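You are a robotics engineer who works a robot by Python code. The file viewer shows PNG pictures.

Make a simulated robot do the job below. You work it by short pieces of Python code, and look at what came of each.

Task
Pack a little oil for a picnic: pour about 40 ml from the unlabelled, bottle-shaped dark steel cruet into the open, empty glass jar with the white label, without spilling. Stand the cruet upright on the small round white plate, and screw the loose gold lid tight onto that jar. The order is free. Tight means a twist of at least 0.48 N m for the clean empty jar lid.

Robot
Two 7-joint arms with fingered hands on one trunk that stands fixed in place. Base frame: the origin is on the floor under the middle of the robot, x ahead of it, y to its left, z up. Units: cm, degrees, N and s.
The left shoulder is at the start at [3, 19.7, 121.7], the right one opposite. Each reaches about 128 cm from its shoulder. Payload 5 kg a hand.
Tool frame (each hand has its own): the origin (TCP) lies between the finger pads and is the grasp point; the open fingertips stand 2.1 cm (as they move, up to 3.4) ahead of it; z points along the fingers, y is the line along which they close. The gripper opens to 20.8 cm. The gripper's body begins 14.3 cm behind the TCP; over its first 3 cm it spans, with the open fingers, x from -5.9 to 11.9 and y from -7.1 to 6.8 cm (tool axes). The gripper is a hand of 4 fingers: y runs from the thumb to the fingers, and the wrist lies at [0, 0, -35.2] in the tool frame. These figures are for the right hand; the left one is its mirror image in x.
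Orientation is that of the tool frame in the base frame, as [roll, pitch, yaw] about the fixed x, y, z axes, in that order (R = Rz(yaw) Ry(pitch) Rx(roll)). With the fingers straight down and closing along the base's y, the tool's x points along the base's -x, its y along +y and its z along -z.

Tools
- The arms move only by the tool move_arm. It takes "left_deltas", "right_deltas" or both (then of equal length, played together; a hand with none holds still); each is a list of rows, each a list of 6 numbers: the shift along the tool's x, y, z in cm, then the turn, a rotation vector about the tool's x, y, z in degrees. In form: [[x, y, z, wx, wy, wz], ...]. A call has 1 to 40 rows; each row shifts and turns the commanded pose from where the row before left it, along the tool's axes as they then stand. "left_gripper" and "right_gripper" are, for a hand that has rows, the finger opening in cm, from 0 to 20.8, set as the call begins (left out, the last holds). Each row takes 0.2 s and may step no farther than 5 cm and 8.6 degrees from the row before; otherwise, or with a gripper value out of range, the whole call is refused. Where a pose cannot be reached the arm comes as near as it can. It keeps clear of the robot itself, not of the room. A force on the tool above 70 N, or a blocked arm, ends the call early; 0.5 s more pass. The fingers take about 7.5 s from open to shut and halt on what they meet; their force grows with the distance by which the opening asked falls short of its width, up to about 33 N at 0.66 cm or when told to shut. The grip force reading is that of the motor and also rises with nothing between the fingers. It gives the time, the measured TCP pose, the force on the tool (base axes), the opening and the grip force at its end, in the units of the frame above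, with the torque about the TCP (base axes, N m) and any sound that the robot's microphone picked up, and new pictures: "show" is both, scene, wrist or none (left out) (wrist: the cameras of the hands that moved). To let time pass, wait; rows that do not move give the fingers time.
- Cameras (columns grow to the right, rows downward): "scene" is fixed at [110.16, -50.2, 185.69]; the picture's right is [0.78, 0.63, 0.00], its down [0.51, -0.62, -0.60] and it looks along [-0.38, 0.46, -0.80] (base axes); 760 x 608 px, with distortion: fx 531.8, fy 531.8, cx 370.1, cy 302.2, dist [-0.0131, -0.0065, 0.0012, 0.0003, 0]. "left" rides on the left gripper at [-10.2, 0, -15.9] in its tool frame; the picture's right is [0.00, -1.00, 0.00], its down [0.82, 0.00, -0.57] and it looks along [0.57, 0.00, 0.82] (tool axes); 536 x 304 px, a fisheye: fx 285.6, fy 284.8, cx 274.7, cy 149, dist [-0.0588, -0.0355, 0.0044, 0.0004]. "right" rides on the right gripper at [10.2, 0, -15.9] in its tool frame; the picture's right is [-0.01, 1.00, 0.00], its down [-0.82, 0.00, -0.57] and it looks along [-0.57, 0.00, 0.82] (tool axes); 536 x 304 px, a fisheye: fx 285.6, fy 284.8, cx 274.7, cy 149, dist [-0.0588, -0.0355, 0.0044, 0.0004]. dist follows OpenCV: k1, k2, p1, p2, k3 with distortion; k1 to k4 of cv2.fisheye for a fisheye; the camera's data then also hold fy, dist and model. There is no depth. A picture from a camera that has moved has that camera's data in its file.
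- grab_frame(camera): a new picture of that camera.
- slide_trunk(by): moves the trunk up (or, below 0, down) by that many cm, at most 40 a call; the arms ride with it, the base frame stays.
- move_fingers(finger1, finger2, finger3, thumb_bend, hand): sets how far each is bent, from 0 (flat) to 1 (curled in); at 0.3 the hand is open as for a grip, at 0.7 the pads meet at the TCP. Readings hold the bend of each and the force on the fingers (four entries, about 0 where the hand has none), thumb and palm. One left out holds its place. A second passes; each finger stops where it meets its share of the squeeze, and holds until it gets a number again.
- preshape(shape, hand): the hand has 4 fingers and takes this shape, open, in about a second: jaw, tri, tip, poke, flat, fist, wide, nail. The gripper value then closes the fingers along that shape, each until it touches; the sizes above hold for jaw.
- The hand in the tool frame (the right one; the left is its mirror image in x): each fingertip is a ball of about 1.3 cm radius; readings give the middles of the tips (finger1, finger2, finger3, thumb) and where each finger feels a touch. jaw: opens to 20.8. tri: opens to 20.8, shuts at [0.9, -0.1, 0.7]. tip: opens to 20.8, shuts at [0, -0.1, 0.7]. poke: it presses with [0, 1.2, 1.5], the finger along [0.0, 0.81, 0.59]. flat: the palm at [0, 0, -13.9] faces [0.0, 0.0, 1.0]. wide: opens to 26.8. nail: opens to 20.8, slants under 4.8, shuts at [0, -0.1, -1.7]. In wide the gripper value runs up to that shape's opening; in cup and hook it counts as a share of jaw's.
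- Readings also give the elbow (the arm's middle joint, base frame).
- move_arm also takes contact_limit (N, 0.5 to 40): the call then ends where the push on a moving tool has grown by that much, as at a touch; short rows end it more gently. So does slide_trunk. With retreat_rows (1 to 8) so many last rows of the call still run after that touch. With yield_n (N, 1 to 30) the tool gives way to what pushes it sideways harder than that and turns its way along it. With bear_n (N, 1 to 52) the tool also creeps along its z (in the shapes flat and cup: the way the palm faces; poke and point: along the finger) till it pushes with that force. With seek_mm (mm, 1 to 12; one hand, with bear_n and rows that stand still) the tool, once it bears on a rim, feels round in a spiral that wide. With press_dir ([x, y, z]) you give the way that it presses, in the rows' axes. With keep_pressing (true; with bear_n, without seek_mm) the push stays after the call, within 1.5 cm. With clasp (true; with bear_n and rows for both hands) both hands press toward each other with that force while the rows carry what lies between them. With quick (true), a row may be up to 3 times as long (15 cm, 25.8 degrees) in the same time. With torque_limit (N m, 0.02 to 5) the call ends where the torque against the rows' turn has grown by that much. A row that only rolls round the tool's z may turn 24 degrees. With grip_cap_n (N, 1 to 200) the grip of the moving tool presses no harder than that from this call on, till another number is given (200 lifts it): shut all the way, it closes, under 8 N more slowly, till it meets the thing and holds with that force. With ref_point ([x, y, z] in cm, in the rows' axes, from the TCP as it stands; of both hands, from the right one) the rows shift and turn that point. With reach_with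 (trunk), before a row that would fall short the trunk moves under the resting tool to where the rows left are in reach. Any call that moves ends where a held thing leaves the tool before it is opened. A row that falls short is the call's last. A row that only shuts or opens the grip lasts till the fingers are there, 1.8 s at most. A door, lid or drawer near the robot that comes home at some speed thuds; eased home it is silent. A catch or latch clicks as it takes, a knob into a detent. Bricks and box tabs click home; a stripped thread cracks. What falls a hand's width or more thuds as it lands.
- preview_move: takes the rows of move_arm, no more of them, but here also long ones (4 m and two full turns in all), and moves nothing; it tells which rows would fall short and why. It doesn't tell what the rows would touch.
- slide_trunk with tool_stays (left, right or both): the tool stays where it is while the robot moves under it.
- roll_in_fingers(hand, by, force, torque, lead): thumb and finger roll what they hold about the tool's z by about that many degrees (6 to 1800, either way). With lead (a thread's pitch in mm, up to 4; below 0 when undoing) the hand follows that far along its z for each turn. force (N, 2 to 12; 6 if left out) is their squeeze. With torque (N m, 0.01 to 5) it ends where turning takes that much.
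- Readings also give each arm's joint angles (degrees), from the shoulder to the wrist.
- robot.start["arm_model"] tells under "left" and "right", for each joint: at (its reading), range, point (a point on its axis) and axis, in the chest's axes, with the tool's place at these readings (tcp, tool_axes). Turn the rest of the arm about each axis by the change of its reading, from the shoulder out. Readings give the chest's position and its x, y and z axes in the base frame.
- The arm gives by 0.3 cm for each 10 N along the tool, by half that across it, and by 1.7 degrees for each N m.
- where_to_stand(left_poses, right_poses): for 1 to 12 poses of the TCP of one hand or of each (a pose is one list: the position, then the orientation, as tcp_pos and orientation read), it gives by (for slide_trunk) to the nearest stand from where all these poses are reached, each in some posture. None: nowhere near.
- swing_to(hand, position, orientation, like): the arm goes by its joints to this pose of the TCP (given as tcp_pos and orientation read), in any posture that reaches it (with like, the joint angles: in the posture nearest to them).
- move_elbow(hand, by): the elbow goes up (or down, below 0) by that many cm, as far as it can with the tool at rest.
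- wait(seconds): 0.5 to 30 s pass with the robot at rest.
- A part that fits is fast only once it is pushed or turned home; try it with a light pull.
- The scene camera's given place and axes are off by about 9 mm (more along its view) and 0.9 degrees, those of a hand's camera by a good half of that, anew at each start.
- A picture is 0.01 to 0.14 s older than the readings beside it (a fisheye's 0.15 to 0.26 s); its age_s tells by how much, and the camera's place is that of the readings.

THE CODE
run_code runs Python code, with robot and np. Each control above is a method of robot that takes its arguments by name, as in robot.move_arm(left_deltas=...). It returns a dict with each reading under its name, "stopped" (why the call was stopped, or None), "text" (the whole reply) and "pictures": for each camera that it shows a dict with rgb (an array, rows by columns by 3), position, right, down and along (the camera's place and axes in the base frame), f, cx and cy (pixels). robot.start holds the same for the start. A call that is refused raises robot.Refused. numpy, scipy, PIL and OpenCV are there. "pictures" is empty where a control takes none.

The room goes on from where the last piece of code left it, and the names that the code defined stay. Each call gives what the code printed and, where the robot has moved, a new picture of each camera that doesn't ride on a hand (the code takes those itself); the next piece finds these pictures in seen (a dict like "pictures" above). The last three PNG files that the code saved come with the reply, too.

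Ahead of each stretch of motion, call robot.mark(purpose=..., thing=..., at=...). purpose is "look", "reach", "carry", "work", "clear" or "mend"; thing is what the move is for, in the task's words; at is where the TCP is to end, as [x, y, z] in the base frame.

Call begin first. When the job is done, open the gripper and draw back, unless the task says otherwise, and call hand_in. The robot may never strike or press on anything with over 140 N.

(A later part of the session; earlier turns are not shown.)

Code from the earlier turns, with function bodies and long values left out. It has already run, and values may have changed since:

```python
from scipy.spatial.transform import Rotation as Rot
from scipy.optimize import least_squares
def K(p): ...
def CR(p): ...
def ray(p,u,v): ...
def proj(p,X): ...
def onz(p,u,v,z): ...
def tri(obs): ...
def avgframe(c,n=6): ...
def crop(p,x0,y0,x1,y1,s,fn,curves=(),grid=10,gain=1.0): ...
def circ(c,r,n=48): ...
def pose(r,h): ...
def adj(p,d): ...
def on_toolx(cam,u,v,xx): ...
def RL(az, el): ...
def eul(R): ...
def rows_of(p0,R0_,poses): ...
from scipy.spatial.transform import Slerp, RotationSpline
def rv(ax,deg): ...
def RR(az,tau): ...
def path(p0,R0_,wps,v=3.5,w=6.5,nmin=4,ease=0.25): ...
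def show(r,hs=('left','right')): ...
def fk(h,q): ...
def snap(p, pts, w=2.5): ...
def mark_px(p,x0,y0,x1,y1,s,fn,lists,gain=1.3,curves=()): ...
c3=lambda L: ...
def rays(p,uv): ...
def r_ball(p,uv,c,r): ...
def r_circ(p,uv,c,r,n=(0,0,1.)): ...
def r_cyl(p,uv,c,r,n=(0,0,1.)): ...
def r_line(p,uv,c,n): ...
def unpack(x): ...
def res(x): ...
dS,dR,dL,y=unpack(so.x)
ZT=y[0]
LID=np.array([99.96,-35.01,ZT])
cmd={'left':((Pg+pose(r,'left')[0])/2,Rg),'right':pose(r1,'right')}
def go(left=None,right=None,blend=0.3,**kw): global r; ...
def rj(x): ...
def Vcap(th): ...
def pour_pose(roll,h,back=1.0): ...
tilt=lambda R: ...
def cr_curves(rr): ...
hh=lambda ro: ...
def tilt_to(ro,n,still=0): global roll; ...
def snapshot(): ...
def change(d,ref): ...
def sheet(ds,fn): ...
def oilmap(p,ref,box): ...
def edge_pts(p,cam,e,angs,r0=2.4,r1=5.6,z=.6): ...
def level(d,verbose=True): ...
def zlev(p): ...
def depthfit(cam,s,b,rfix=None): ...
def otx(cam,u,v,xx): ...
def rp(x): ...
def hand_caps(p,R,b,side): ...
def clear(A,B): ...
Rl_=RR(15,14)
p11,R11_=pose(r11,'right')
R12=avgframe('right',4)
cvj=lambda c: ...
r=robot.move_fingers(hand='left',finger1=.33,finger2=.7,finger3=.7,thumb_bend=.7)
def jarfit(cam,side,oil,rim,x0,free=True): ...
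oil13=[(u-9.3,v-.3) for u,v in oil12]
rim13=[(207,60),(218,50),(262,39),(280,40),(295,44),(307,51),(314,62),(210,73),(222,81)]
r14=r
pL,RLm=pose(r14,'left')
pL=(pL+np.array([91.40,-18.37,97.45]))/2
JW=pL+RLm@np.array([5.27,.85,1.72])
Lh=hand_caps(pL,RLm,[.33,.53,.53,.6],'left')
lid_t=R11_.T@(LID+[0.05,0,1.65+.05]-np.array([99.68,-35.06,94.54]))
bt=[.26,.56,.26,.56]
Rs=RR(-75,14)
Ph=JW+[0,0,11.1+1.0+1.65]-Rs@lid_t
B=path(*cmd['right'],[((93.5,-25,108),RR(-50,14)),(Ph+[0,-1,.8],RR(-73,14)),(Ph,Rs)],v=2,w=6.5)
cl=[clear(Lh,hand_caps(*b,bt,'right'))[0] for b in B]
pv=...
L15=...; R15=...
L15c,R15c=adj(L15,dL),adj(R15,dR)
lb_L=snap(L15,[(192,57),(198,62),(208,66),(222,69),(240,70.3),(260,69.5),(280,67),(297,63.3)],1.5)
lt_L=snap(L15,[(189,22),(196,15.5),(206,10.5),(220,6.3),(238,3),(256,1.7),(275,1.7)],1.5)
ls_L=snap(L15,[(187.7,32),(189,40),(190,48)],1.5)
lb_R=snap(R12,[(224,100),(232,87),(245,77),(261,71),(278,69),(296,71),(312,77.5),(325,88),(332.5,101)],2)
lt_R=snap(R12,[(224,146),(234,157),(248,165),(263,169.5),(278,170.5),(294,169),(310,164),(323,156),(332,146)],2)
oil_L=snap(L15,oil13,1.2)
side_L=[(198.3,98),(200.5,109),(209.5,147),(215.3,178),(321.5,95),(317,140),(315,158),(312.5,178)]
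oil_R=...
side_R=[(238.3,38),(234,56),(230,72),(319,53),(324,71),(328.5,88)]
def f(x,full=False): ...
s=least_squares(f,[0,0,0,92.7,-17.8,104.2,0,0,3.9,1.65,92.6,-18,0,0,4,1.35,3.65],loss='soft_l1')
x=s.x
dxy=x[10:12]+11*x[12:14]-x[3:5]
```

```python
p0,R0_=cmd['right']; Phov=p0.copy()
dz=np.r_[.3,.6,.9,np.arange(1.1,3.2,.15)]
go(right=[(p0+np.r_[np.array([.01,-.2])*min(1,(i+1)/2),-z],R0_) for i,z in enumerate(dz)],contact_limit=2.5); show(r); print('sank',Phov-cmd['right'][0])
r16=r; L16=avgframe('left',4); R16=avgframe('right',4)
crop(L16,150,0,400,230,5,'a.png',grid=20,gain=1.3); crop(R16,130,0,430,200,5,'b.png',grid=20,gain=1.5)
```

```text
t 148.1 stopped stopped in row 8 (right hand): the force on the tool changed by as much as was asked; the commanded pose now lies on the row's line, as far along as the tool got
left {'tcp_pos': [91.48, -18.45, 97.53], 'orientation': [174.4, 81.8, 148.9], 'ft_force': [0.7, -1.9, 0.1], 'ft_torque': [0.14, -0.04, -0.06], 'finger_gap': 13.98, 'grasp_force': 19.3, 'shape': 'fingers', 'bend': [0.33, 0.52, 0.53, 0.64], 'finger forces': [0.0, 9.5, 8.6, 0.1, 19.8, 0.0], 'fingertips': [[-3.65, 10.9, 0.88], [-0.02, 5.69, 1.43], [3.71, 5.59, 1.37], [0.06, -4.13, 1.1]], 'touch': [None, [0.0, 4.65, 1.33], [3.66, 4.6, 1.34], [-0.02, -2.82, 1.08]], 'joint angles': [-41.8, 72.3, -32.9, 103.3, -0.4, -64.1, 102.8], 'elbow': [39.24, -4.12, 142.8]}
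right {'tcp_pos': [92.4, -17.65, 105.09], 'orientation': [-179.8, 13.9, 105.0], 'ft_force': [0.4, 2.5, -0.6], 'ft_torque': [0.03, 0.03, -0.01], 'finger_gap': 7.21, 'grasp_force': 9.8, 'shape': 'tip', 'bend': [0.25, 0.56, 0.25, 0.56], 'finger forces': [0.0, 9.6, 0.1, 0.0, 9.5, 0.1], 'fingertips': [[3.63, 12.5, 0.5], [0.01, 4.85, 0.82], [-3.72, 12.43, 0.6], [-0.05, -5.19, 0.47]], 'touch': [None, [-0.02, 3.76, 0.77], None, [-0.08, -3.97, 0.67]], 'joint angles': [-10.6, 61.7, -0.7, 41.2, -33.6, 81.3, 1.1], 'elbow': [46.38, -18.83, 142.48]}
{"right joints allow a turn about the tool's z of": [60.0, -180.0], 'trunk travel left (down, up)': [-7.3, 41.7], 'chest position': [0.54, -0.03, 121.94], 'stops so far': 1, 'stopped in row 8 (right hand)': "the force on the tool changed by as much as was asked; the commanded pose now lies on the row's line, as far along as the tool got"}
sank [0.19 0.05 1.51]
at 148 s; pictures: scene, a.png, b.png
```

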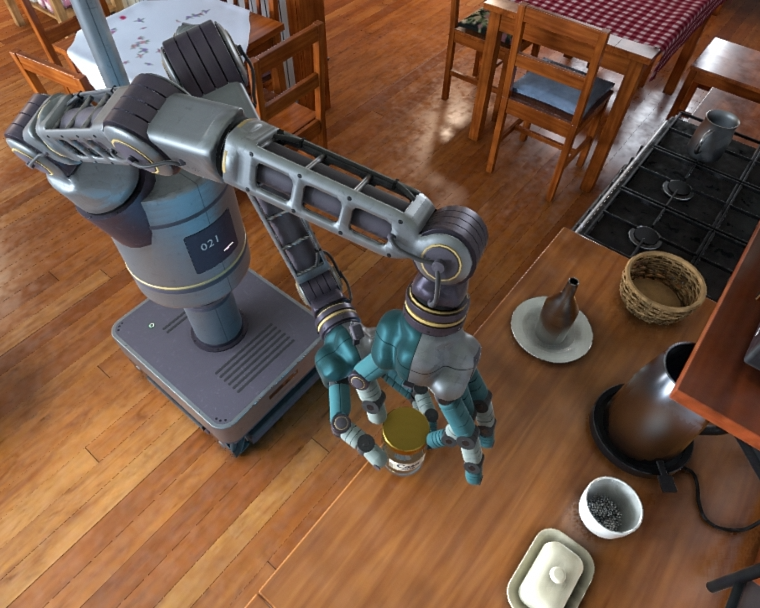

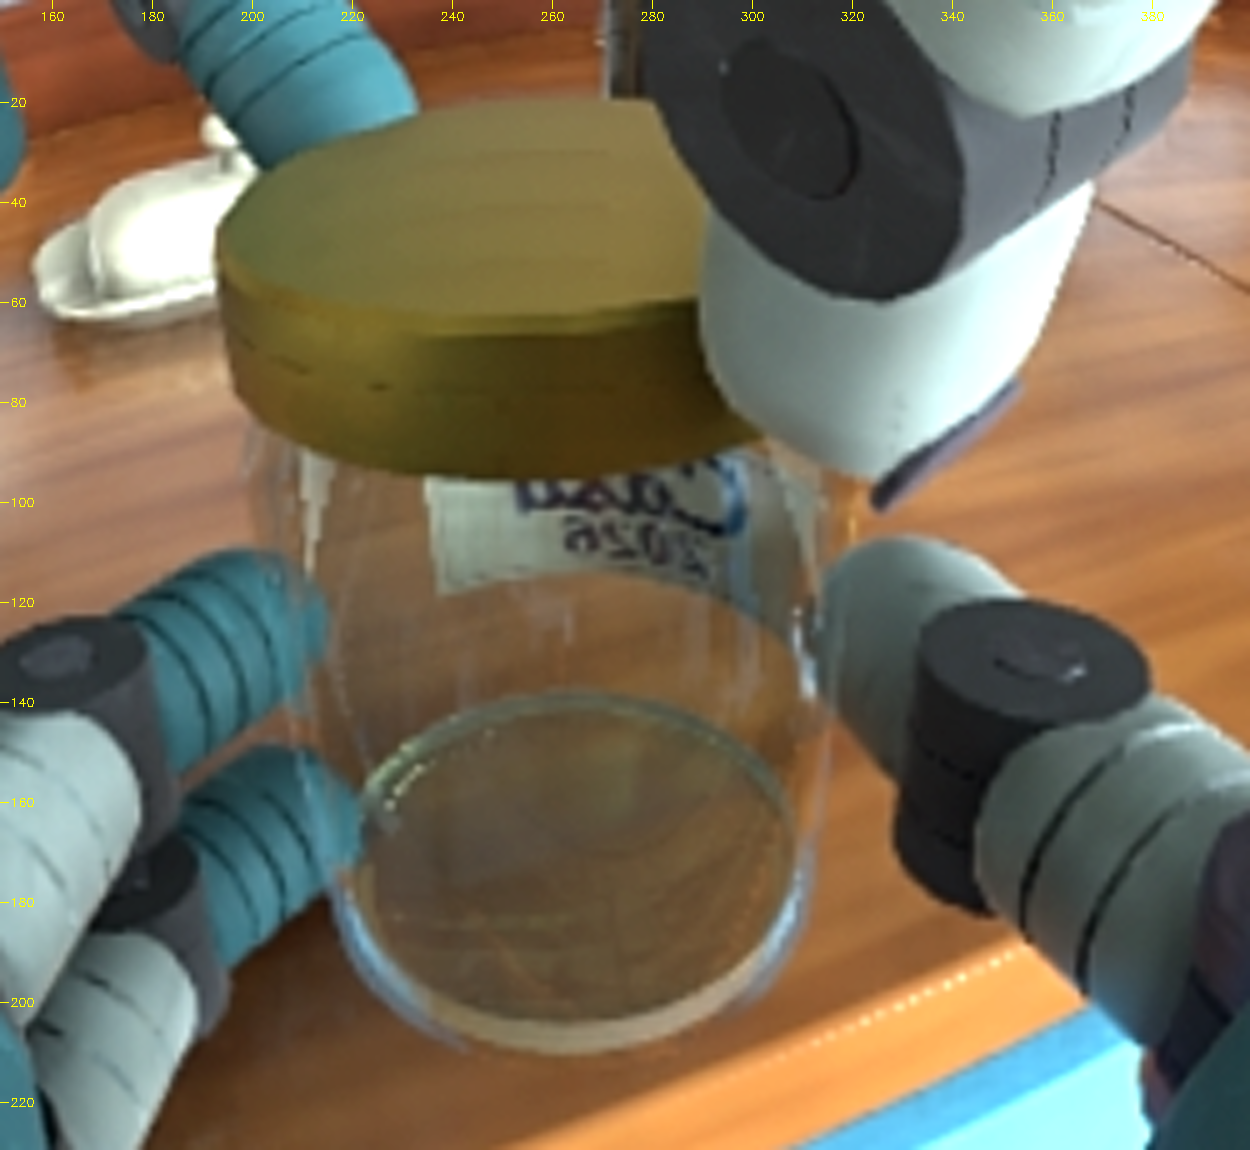

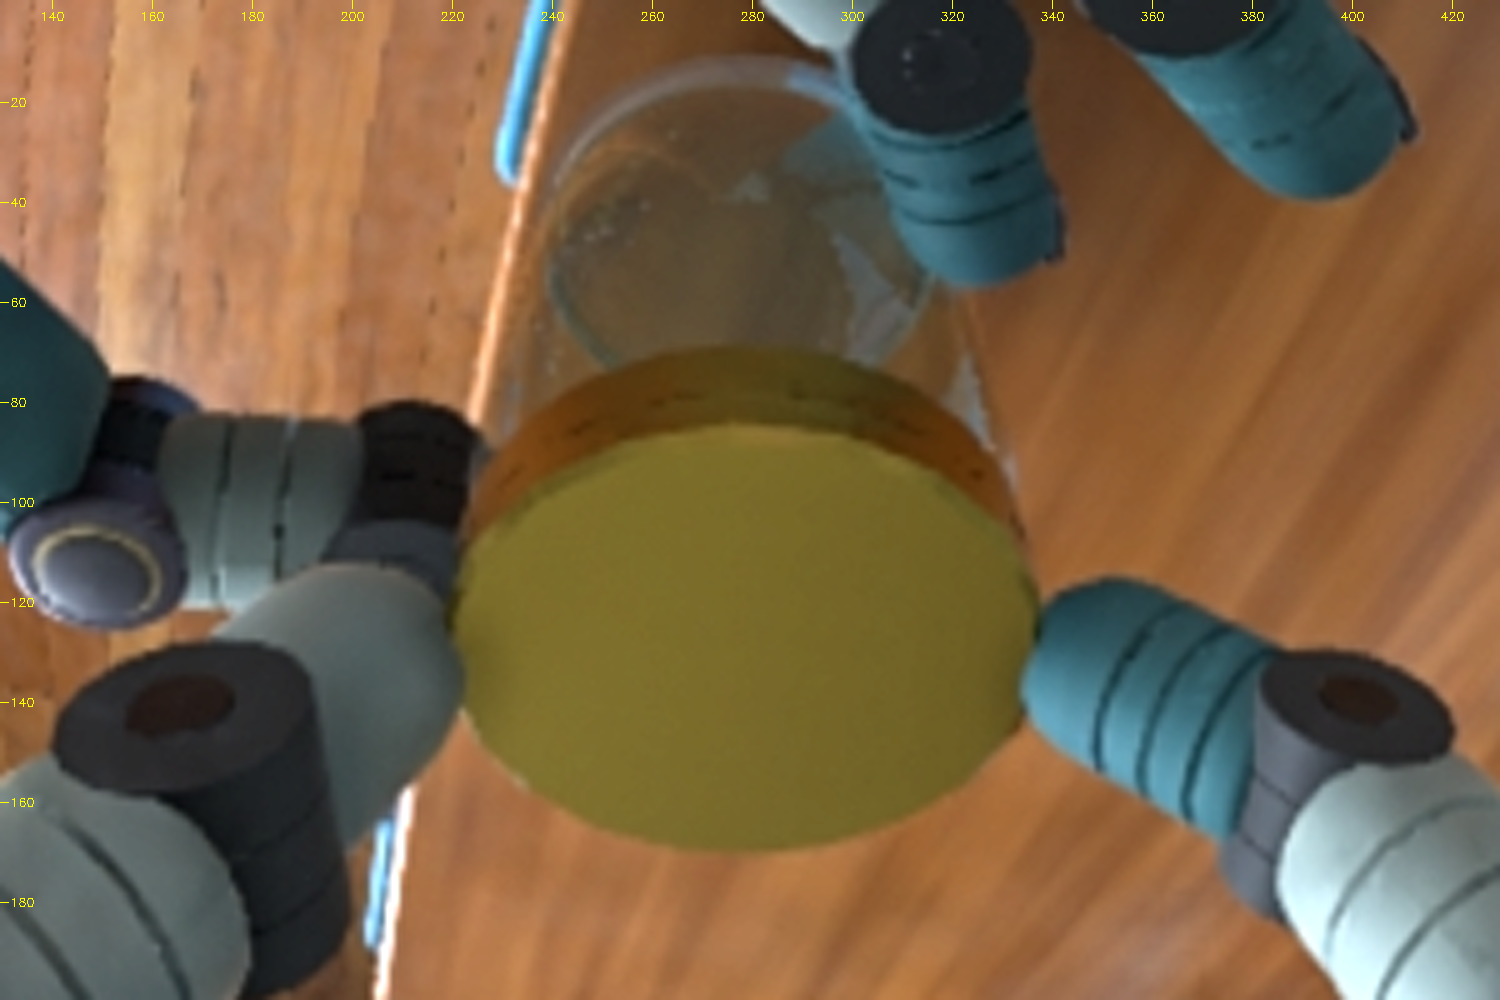

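```python
p0,R0_=cmd['right']=(np.array([92.5,-17.72,105.09]),Rs)
go(right=[(p0+[.03,.08,-.12*i],R0_) for i in range(1,14)],contact_limit=4); show(r); print('sank',Phov-cmd['right'][0])
r17=r; L17=avgframe('left',4); R17=avgframe('right',4)
crop(L17,150,0,400,230,5,'a.png',grid=20,gain=1.3); crop(R17,130,0,430,200,5,'b.png',grid=20,gain=1.5)
```

```text
t 149.3 stopped stopped in row 4 (right hand): the force on the tool changed by as much as was asked; the commanded pose now lies on the row's line, as far along as the tool got
left {'tcp_pos': [91.52, -18.44, 97.52], 'orientation': [173.8, 81.7, 148.5], 'ft_force': [0.5, -1.6, -0.4], 'ft_torque': [0.02, 0.0, 0.01], 'finger_gap': 13.98, 'grasp_force': 19.4, 'shape': 'fingers', 'bend': [0.33, 0.52, 0.53, 0.64], 'finger forces': [0.0, 9.8, 8.6, 0.1, 19.1, 0.1], 'fingertips': [[-3.65, 10.9, 0.88], [-0.02, 5.69, 1.43], [3.71, 5.59, 1.37], [0.06, -4.13, 1.1]], 'touch': [None, [0.05, 4.74, 1.37], [3.74, 4.57, 1.3], [0.01, -2.86, 1.15]], 'joint angles': [-41.8, 72.2, -32.9, 103.3, -0.5, -64.0, 102.8], 'elbow': [39.41, -3.75, 142.34]}
right {'tcp_pos': [92.44, -17.6, 105.06], 'orientation': [-179.8, 14.0, 105.0], 'ft_force': [-0.3, 1.2, 1.1], 'ft_torque': [0.0, 0.05, -0.02], 'finger_gap': 7.21, 'grasp_force': 10.0, 'shape': 'tip', 'bend': [0.25, 0.57, 0.25, 0.56], 'finger forces': [0.0, 10.1, 0.0, 0.0, 10.3, 0.1], 'fingertips': [[3.63, 12.5, 0.5], [0.01, 4.85, 0.82], [-3.72, 12.43, 0.6], [-0.05, -5.19, 0.47]], 'touch': [None, [0.01, 3.82, 0.85], None, [-0.01, -3.91, 0.67]], 'joint angles': [-10.6, 61.7, -0.7, 41.1, -33.6, 81.3, 1.2], 'elbow': [46.45, -18.47, 142.56]}
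{"right joints allow a turn about the tool's z of": [60.0, -180.0], 'trunk travel left (down, up)': [-7.3, 41.7], 'chest position': [0.55, -0.04, 121.94], 'stops so far': 1, 'stopped in row 4 (right hand)': "the force on the tool changed by as much as was asked; the commanded pose now lies on the row's line, as far along as the tool got"}
sank [ 0.15 -0.    1.54]
at 149 s; pictures: scene, a.png, b.png
```

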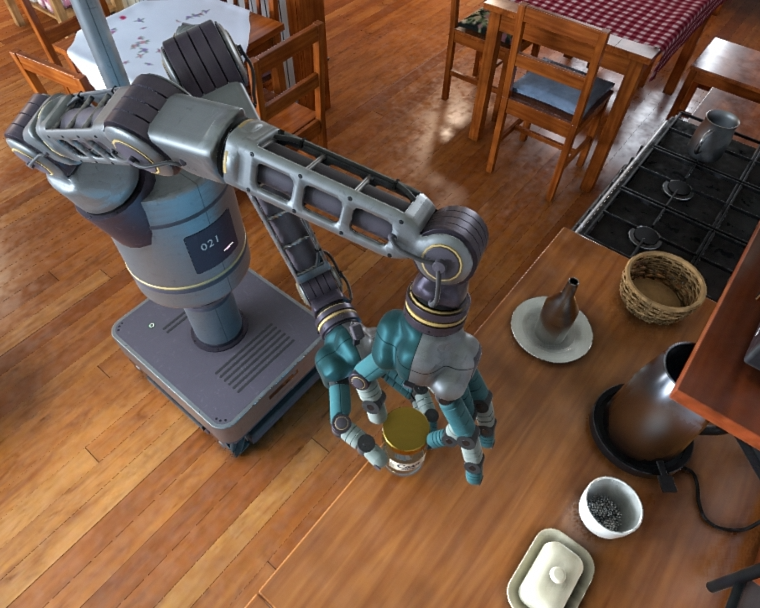

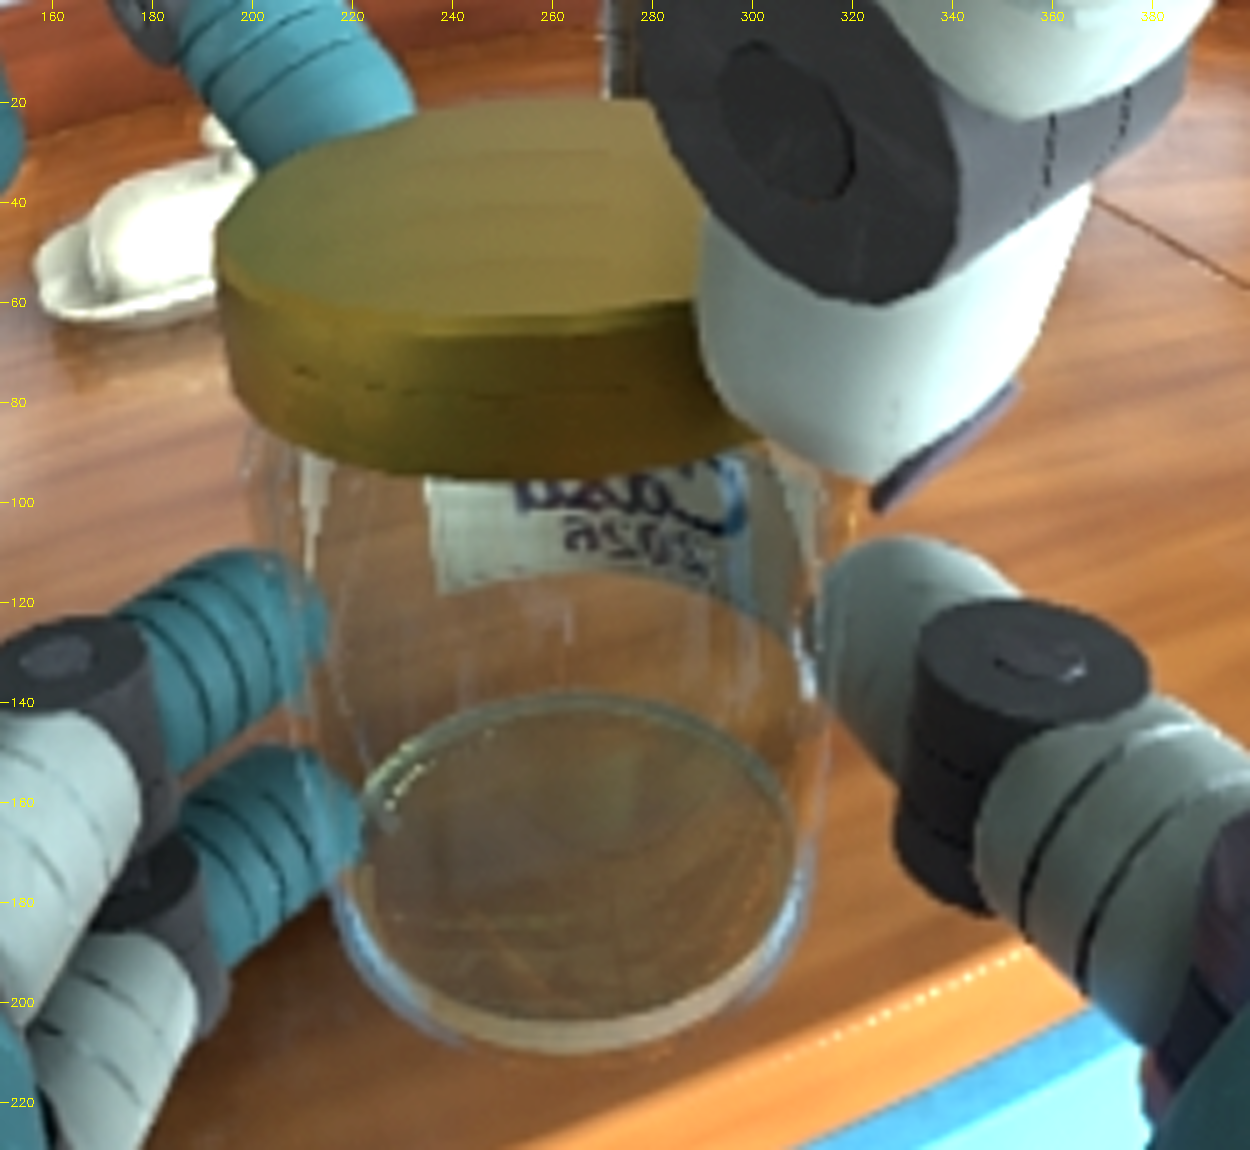

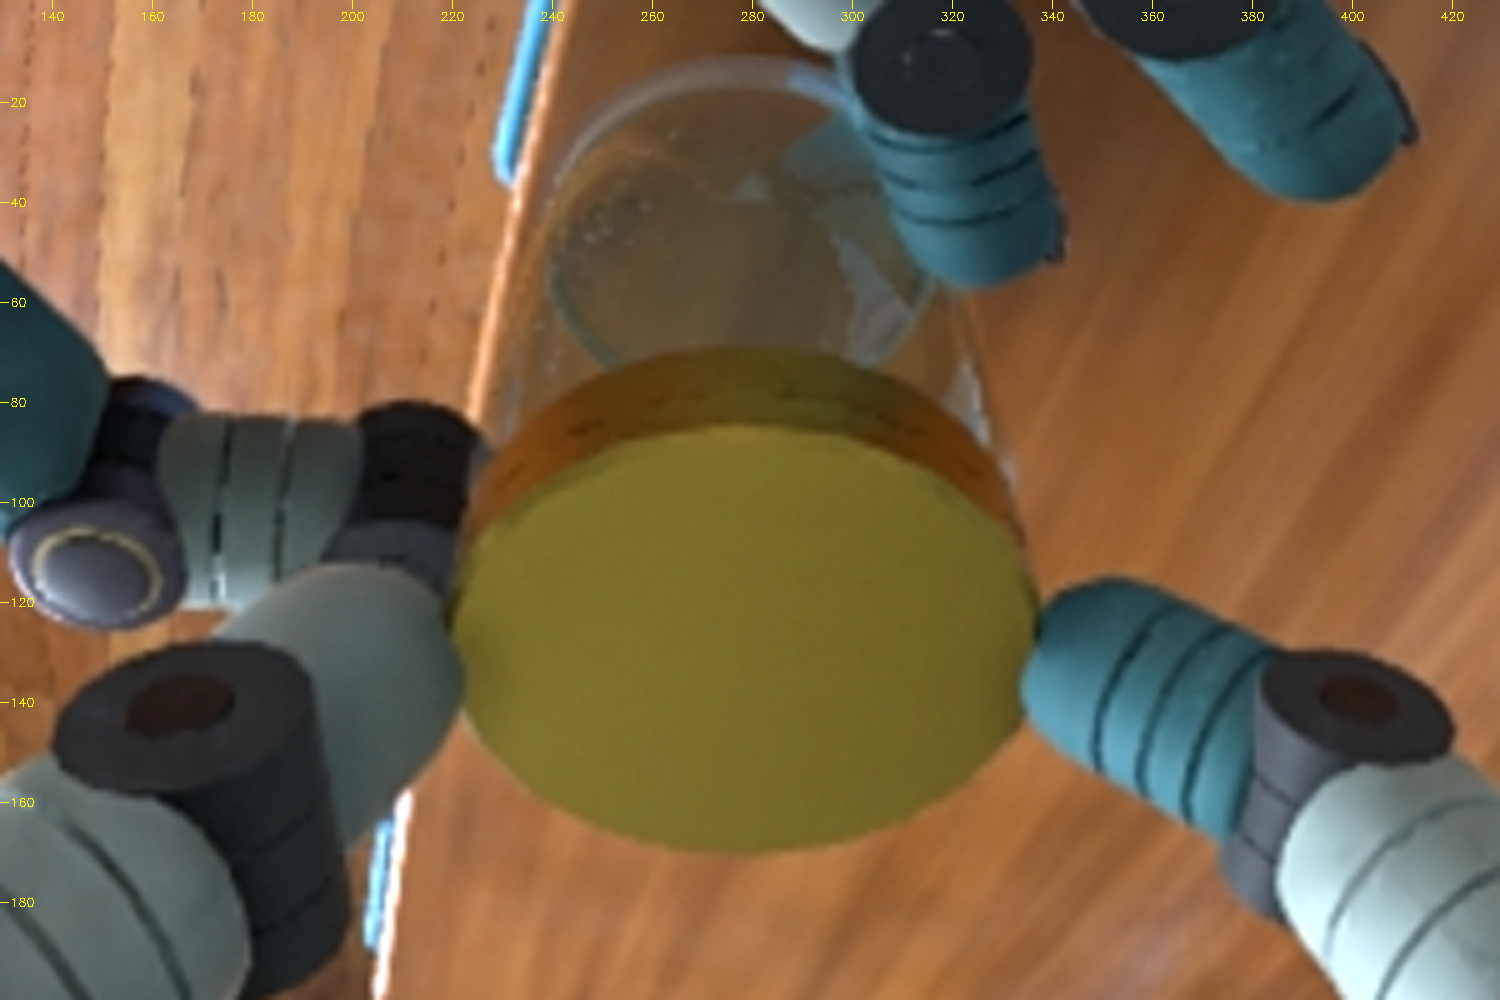

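```python
AX=np.array([92.53,-17.90]); pL,RLm=pose(r17,'left'); Lh=hand_caps(pL,RLm,[.33,.53,.53,.6],'left')
Pgr=np.r_[AX,104.45]
n=27; U=(np.arange(n)+1)/n; ss=lambda u:np.clip(u,0,1)**2*(3-2*np.clip(u,0,1))
p0=cmd['right'][0]; AZ1=76
B=[]
for u in U:
    a=ss(u/.55); w=np.interp(u,[0,.2,.4,.55,.62,.9,.96,1],[0,0,.03,.13,.24,.93,.985,1])
    p=p0+(Pgr+[0,0,1.5]-p0)*a-[0,0,1.5*ss((u-.85)/.15)]
    B.append((p,RR(-75+(AZ1+75)*w,14*(1-a))))
rw=np.array(rows_of(*cmd['right'],B)); print(np.linalg.norm(rw[:,3:],axis=1).round(1))
print([clear(Lh,hand_caps(*cmd['right'],[.28,b,.28,b],'right')) for b in(.5,.4,.3)])
B=path(*cmd['right'],[(Pgr+[0,0,1.5],RR(-60,2)),(Pgr+[0,0,1.5],RR(45,0)),(Pgr,RR(AZ1,0))],v=.5,w=8.2,ease=.2)
print(len(B),[clear(Lh,hand_caps(*b,[min(.525,.3+.0533*.2*(i+1))]*4,'right'))[0] for i,b in enumerate(B)])
print(robot.preview_move(right_deltas=rows_of(*cmd['right'],B+[(Pgr-[0,0,.2*k],RR(AZ1-a,0)) for k,a in enumerate((80,160,240,300,320,335,345))]))['text'])
```

```text
[ 0.3  0.5  0.8  1.   1.2  1.4  1.6  1.6  1.6  1.5  1.8  3.9  3.8  3.8
  4.5  8.8 10.1 13.8 13.8 13.8 13.8 13.8 13.8 13.8  7.7  4.9  2.1]
[(3.8, 'f1l2', 'f1l2'), (3.4, 'f4l0', 'f4l2'), (2.5, 'f4l0', 'f4l2')]
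24 [2.6, 2.8, 2.3, 1.9, 1.5, 1.1, 0.8, 0.5, 0.4, 0.3, 0.6, 0.8, 1.1, 1.2, 1.2, 1.3, 1.6, 2.0, 2.2, 2.3, 2.5, 2.6, 2.7, 2.7]
right hand would fall short: row 31 (row 31: the arm would meet the other arm; short by 0.1 cm and 5.0 degrees; another posture of the arm reaches the last pose; with reach_with the robot looks for a place from which the rows are in reach)
right fingertips at the last pose, as now bent (base frame): [[80.3, -21.9, 102.7], [88.0, -18.1, 102.4], [80.3, -14.5, 102.6], [98.0, -17.9, 102.7]]
at 149 s; pictures: scene
```

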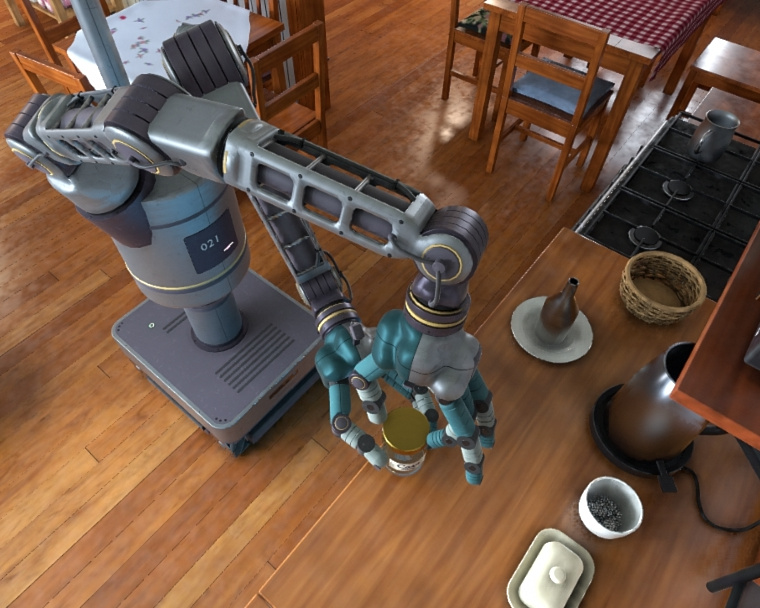

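```python
robot.mark(purpose='reach',thing='gold lid',at=Pgr.round(1).tolist())
r=robot.preshape(shape='jaw',hand='right'); show(r)
L18=avgframe('left',3); R18=avgframe('right',3); r18=r
crop(L18,150,0,400,230,4,'a.png',grid=20,gain=1.3); crop(R18,130,0,430,200,4,'b.png',grid=20,gain=1.5)
B=path(*cmd['right'],[(Pgr+[0,0,2],RR(-72,1))],nmin=10)
B+=path(*B[-1],[(Pgr+[0,0,2],RR(10,0)),(Pgr,RR(AZ1,0))],v=.5,w=8.2,ease=.15)
print(len(B),[clear(Lh,hand_caps(*b,[min(.525,.3+.0533*.2*(i+1))]*4,'right'))[0] for i,b in enumerate(B)])
print(np.linalg.norm(np.array(rows_of(*cmd['right'],B))[:,3:],axis=1).max())
print(robot.preview_move(right_deltas=rows_of(*cmd['right'],B))['text'])
```

```text
t 150.2 stopped None
left {'tcp_pos': [91.51, -18.43, 97.52], 'orientation': [173.9, 81.7, 148.6], 'ft_force': [-0.7, -1.1, 1.1], 'ft_torque': [-0.01, 0.01, -0.01], 'finger_gap': 13.98, 'grasp_force': 18.4, 'shape': 'fingers', 'bend': [0.33, 0.52, 0.53, 0.64], 'finger forces': [0.0, 9.8, 8.7, 0.1, 19.1, 0.0], 'fingertips': [[-3.65, 10.9, 0.88], [-0.02, 5.69, 1.43], [3.71, 5.59, 1.37], [0.06, -4.13, 1.1]], 'touch': [None, [-0.05, 4.69, 1.32], [3.74, 4.61, 1.33], [0.0, -2.84, 1.04]], 'joint angles': [-41.8, 72.2, -32.9, 103.3, -0.5, -64.1, 102.8], 'elbow': [39.41, -3.75, 142.34]}
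right {'tcp_pos': [92.51, -17.54, 105.08], 'orientation': [-179.8, 13.9, 105.0], 'ft_force': [-0.7, 0.7, -0.2], 'ft_torque': [0.03, -0.01, 0.0], 'finger_gap': 20.21, 'grasp_force': 0.0, 'shape': 'jaw', 'bend': [0.3, 0.32, 0.3, 0.32], 'finger forces': [0.1, 0.0, 0.0, 0.0, 0.1, 0.1], 'fingertips': [[3.64, 11.65, 0.77], [-0.03, 11.21, 0.95], [-3.69, 11.74, 0.83], [0.0, -11.57, 0.64]], 'joint angles': [-10.6, 61.8, -0.7, 41.0, -33.6, 81.3, 1.1], 'elbow': [46.5, -18.49, 142.26]}
{'trunk travel left (down, up)': [-7.3, 41.7], 'chest position': [0.56, -0.04, 121.94], 'stops so far': 1}
32 [2.6, 2.7, 3.0, 2.9, 2.8, 2.8, 2.8, 2.8, 2.9, 2.8, 2.6, 2.3, 1.9, 1.8, 1.8, 1.8, 1.8, 2.0, 2.4, 2.7, 2.7, 2.7, 2.7, 2.5, 2.4, 2.3, 2.3, 2.3, 2.4, 2.5, 2.7, 2.7]
7.903180640672295
every row is in reach
right fingertips at the last pose, as now bent (base frame): [[80.6, -18.8, 103.6], [81.9, -15.3, 103.5], [82.3, -11.6, 103.6], [104.0, -20.8, 103.8]]
at 150 s; pictures: scene, a.png, b.png
```

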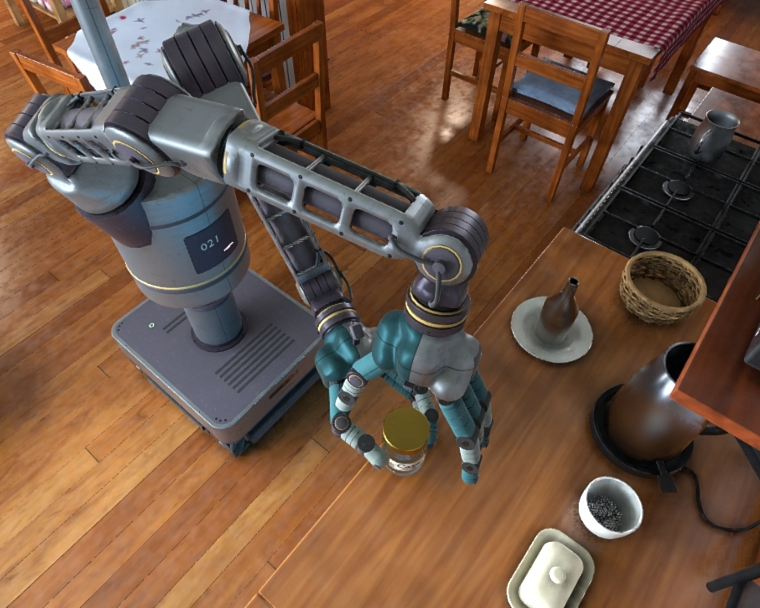

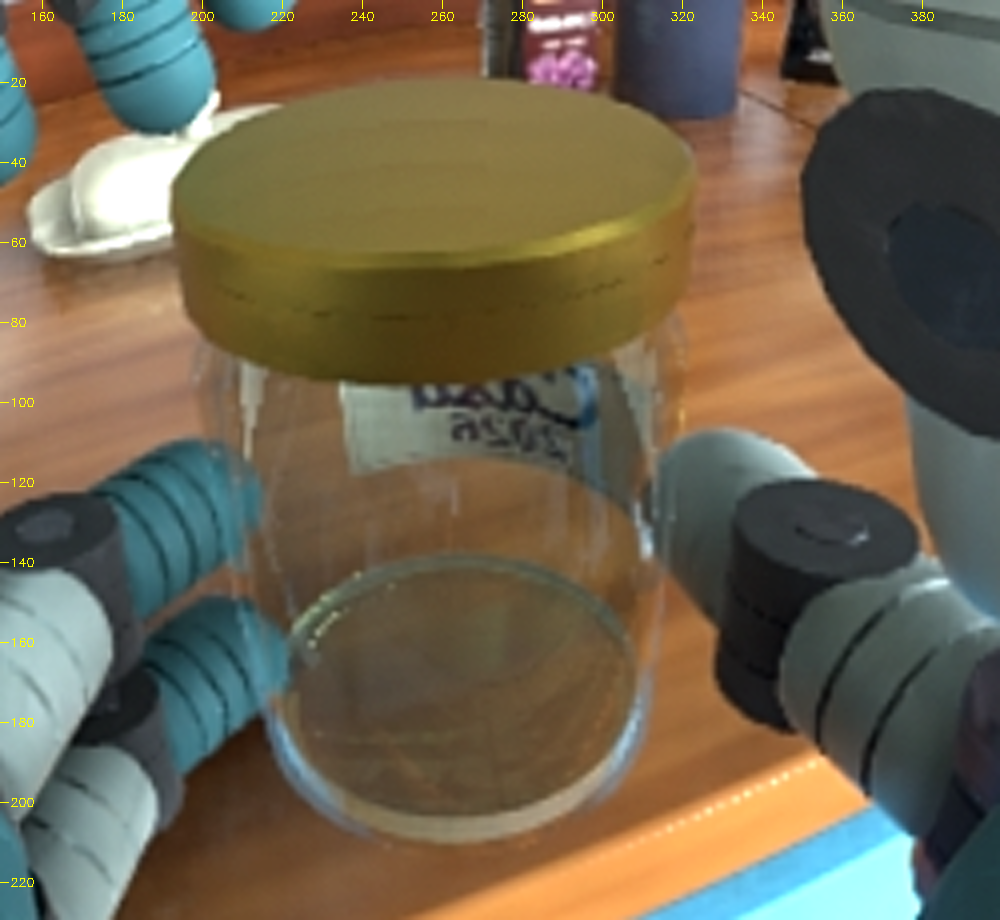

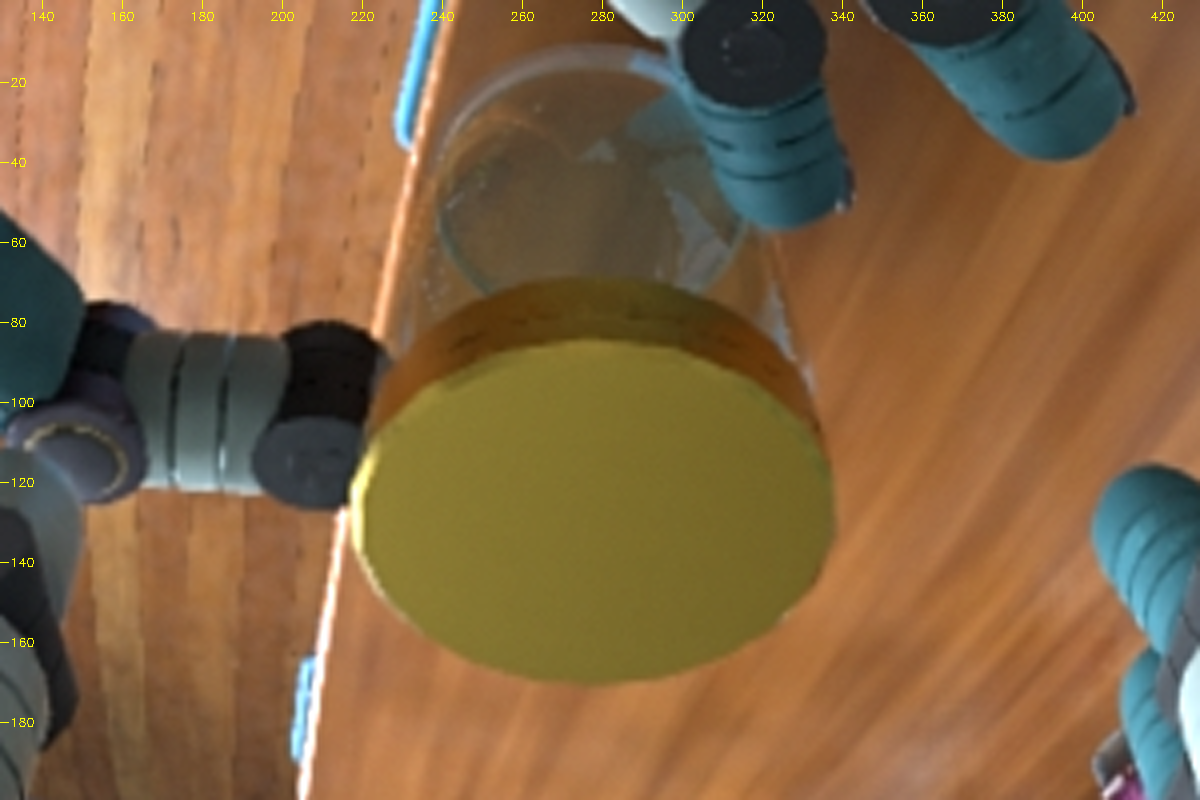

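```python
go(right=B,right_gripper=9.2); show(r)
r19=r; L19=avgframe('left',3); R19=avgframe('right',4)
cvv=[circ(np.r_[AX,104.28],3.9),circ(np.r_[AX,104.28-1.68],3.9)]
crop(L19,0,0,536,304,3,'a.png',grid=20,gain=1.3); crop(adj(R19,dR),130,20,430,240,5,'b.png',grid=20,gain=1.4,curves=cvv)
```

```text
right err [ 0.16 -0.07  0.06] [-0.19 -0.36  0.2 ]
t 157.6 stopped None
left {'tcp_pos': [91.53, -18.45, 97.52], 'orientation': [173.7, 81.9, 148.5], 'ft_force': [0.8, -0.2, 0.1], 'ft_torque': [0.03, -0.01, -0.01], 'finger_gap': 13.98, 'grasp_force': 18.8, 'shape': 'fingers', 'bend': [0.33, 0.52, 0.53, 0.64], 'finger forces': [0.0, 10.1, 8.7, 0.0, 18.8, 0.0], 'fingertips': [[-3.65, 10.9, 0.88], [-0.02, 5.69, 1.43], [3.71, 5.59, 1.37], [0.06, -4.13, 1.1]], 'touch': [None, [0.04, 4.7, 1.26], [3.62, 4.67, 1.33], [-0.03, -2.86, 1.06]], 'joint angles': [-41.6, 72.2, -32.7, 103.3, -0.5, -64.0, 102.7], 'elbow': [39.41, -3.75, 142.34]}
right {'tcp_pos': [92.69, -17.97, 104.51], 'orientation': [-179.6, -0.1, -103.8], 'ft_force': [0.4, 0.0, -0.5], 'ft_torque': [-0.02, -0.02, -0.01], 'finger_gap': 9.2, 'grasp_force': 0.1, 'shape': 'jaw', 'bend': [0.52, 0.52, 0.52, 0.52], 'finger forces': [0.0, 0.0, 0.1, 0.1, 0.0, 0.0], 'fingertips': [[3.67, 5.92, 0.79], [-0.03, 5.94, 0.91], [-3.74, 5.89, 0.81], [-0.03, -6.17, 0.62]], 'joint angles': [0.0, 64.6, 19.2, 32.9, -37.5, 87.5, -154.4], 'elbow': [47.87, -24.16, 138.33]}
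{"right joints allow a turn about the tool's z of": [330.0, -20.0], 'trunk travel left (down, up)': [-7.3, 41.7], 'chest position': [0.55, -0.07, 121.94], 'stops so far': 1}
at 158 s; pictures: scene, a.png, b.png
```

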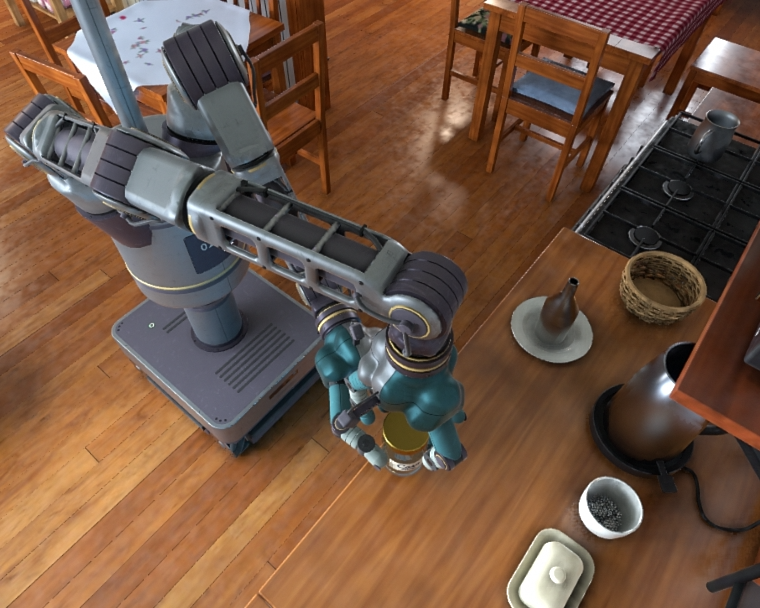

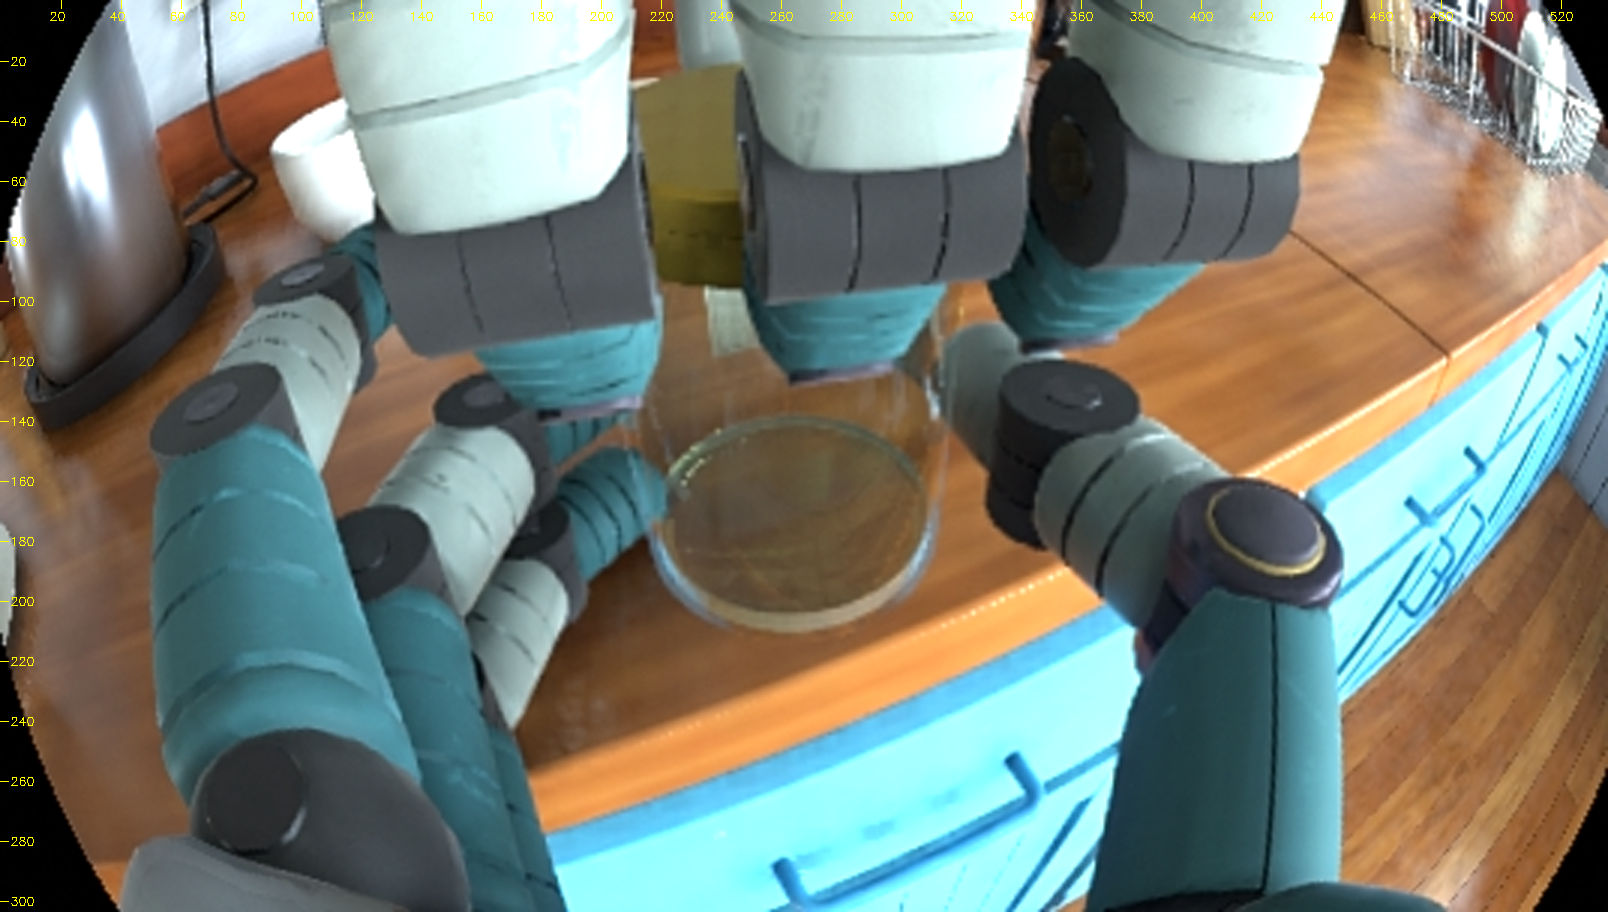

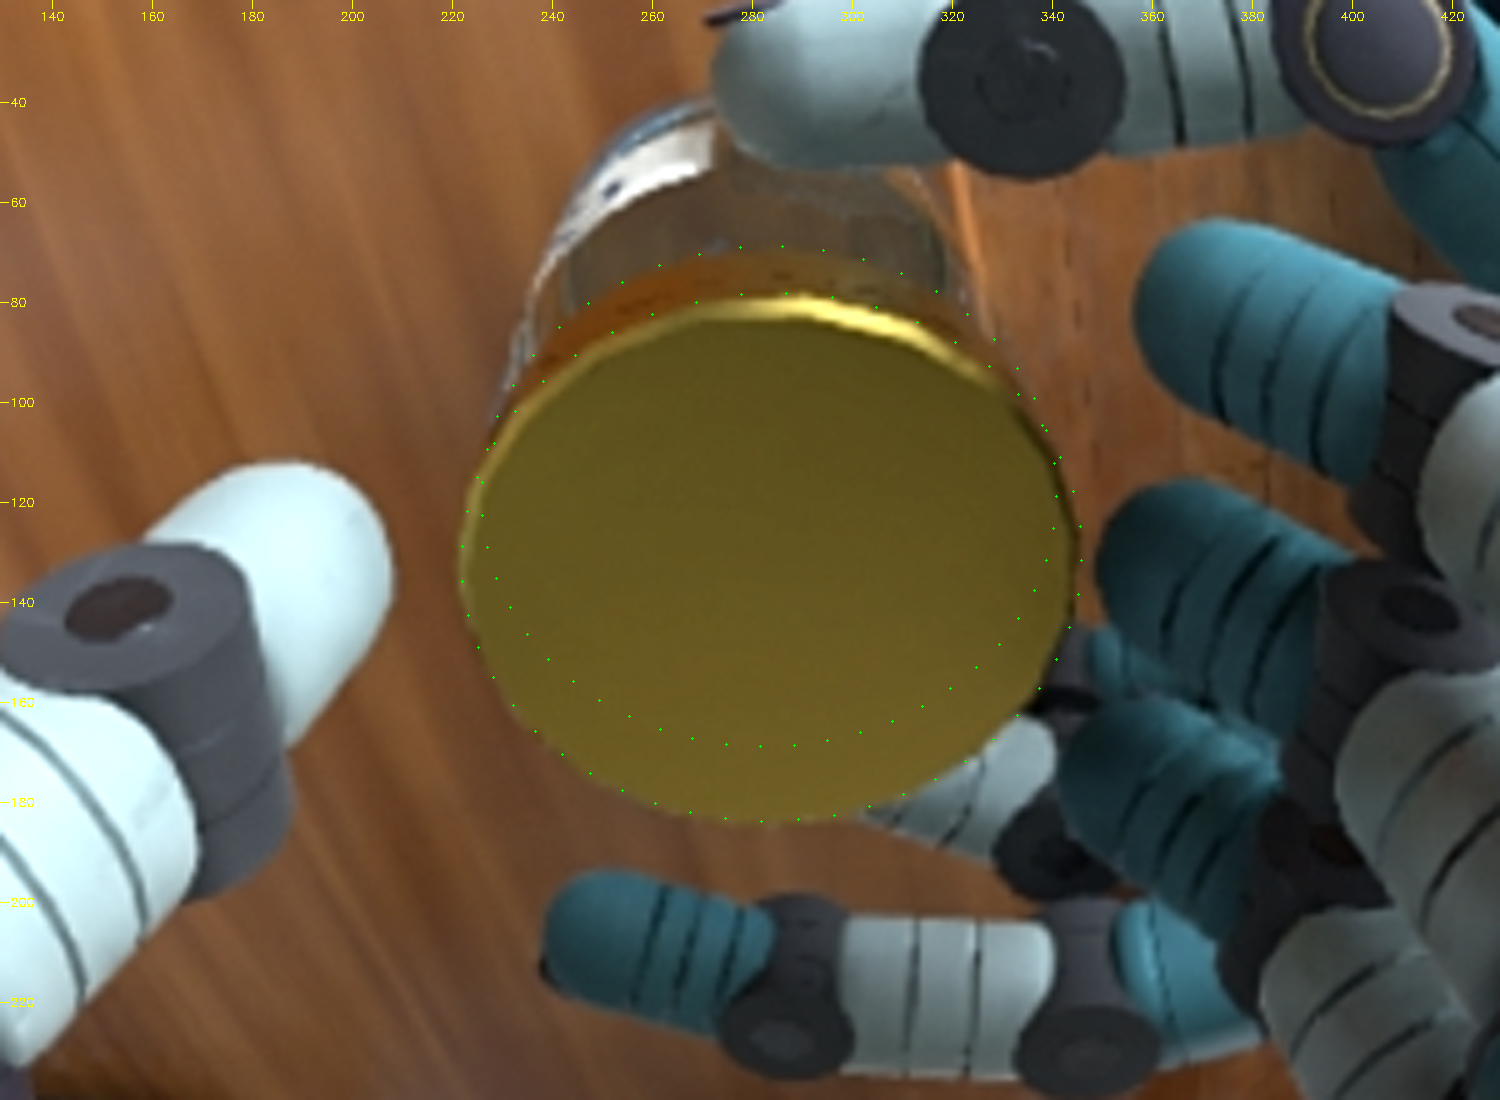

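```python
pm,Rm=pose(r,'right'); cmd['right']=(pm,Slerp([0,1],Rot.from_matrix([RR(AZ1,0),Rm]))(.6).as_matrix())
tgt=(Pgr+[-.05,.02,0],RR(AZ1,0))
go(right=[tgt]*9,right_gripper=0,grip_cap_n=24,blend=0); show(r)
r20=r; L20=avgframe('left',2); R20=avgframe('right',3)
crop(adj(R20,dR),130,20,430,240,5,'b.png',grid=20,gain=1.4,curves=cvv)
```

```text
right err [-0.05  0.14 -0.06] [0.27 0.24 0.1 ]
t 159.8 stopped None
left {'tcp_pos': [91.53, -18.45, 97.56], 'orientation': [173.8, 81.9, 148.5], 'ft_force': [-0.8, 0.4, 0.5], 'mean force': [-0.19, -0.19, 0.36], 'ft_torque': [0.08, -0.01, 0.0], 'finger_gap': 13.97, 'grasp_force': 18.7, 'shape': 'fingers', 'bend': [0.33, 0.52, 0.53, 0.64], 'finger forces': [0.1, 10.2, 8.8, 0.0, 18.8, 0.0], 'fingertips': [[-3.65, 10.9, 0.88], [-0.02, 5.69, 1.43], [3.71, 5.59, 1.37], [0.06, -4.13, 1.1]], 'touch': [None, [0.02, 4.64, 1.33], [3.69, 4.62, 1.29], [-0.04, -2.96, 1.1]], 'joint angles': [-41.6, 72.2, -32.7, 103.3, -0.5, -64.0, 102.7], 'elbow': [39.41, -3.75, 142.34]}
right {'tcp_pos': [92.43, -17.74, 104.39], 'orientation': [179.7, 0.2, -103.9], 'ft_force': [0.9, -0.1, 0.3], 'mean force': [0.26, 0.03, 0.44], 'ft_torque': [0.04, 0.01, 0.0], 'finger_gap': 6.32, 'grasp_force': 21.7, 'shape': 'jaw', 'bend': [0.62, 0.56, 0.62, 0.56], 'finger forces': [1.0, 1.2, 0.7, 0.1, 2.8, 0.0], 'fingertips': [[3.68, 3.33, 0.74], [-0.04, 4.88, 0.92], [-3.73, 3.3, 0.81], [0.01, -5.24, 0.66]], 'touch': [[2.78, 2.69, 1.12], [0.0, 3.65, 0.94], [-2.86, 2.64, 1.12], [0.0, -3.91, 0.65]], 'joint angles': [0.1, 64.6, 19.4, 32.7, -37.1, 88.0, -154.6], 'elbow': [47.91, -24.13, 138.21]}
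{"right joints allow a turn about the tool's z of": [330.0, -20.0], 'trunk travel left (down, up)': [-7.3, 41.7], 'chest position': [0.55, -0.07, 121.94], 'stops so far': 1}
at 160 s; pictures: scene, b.png
```

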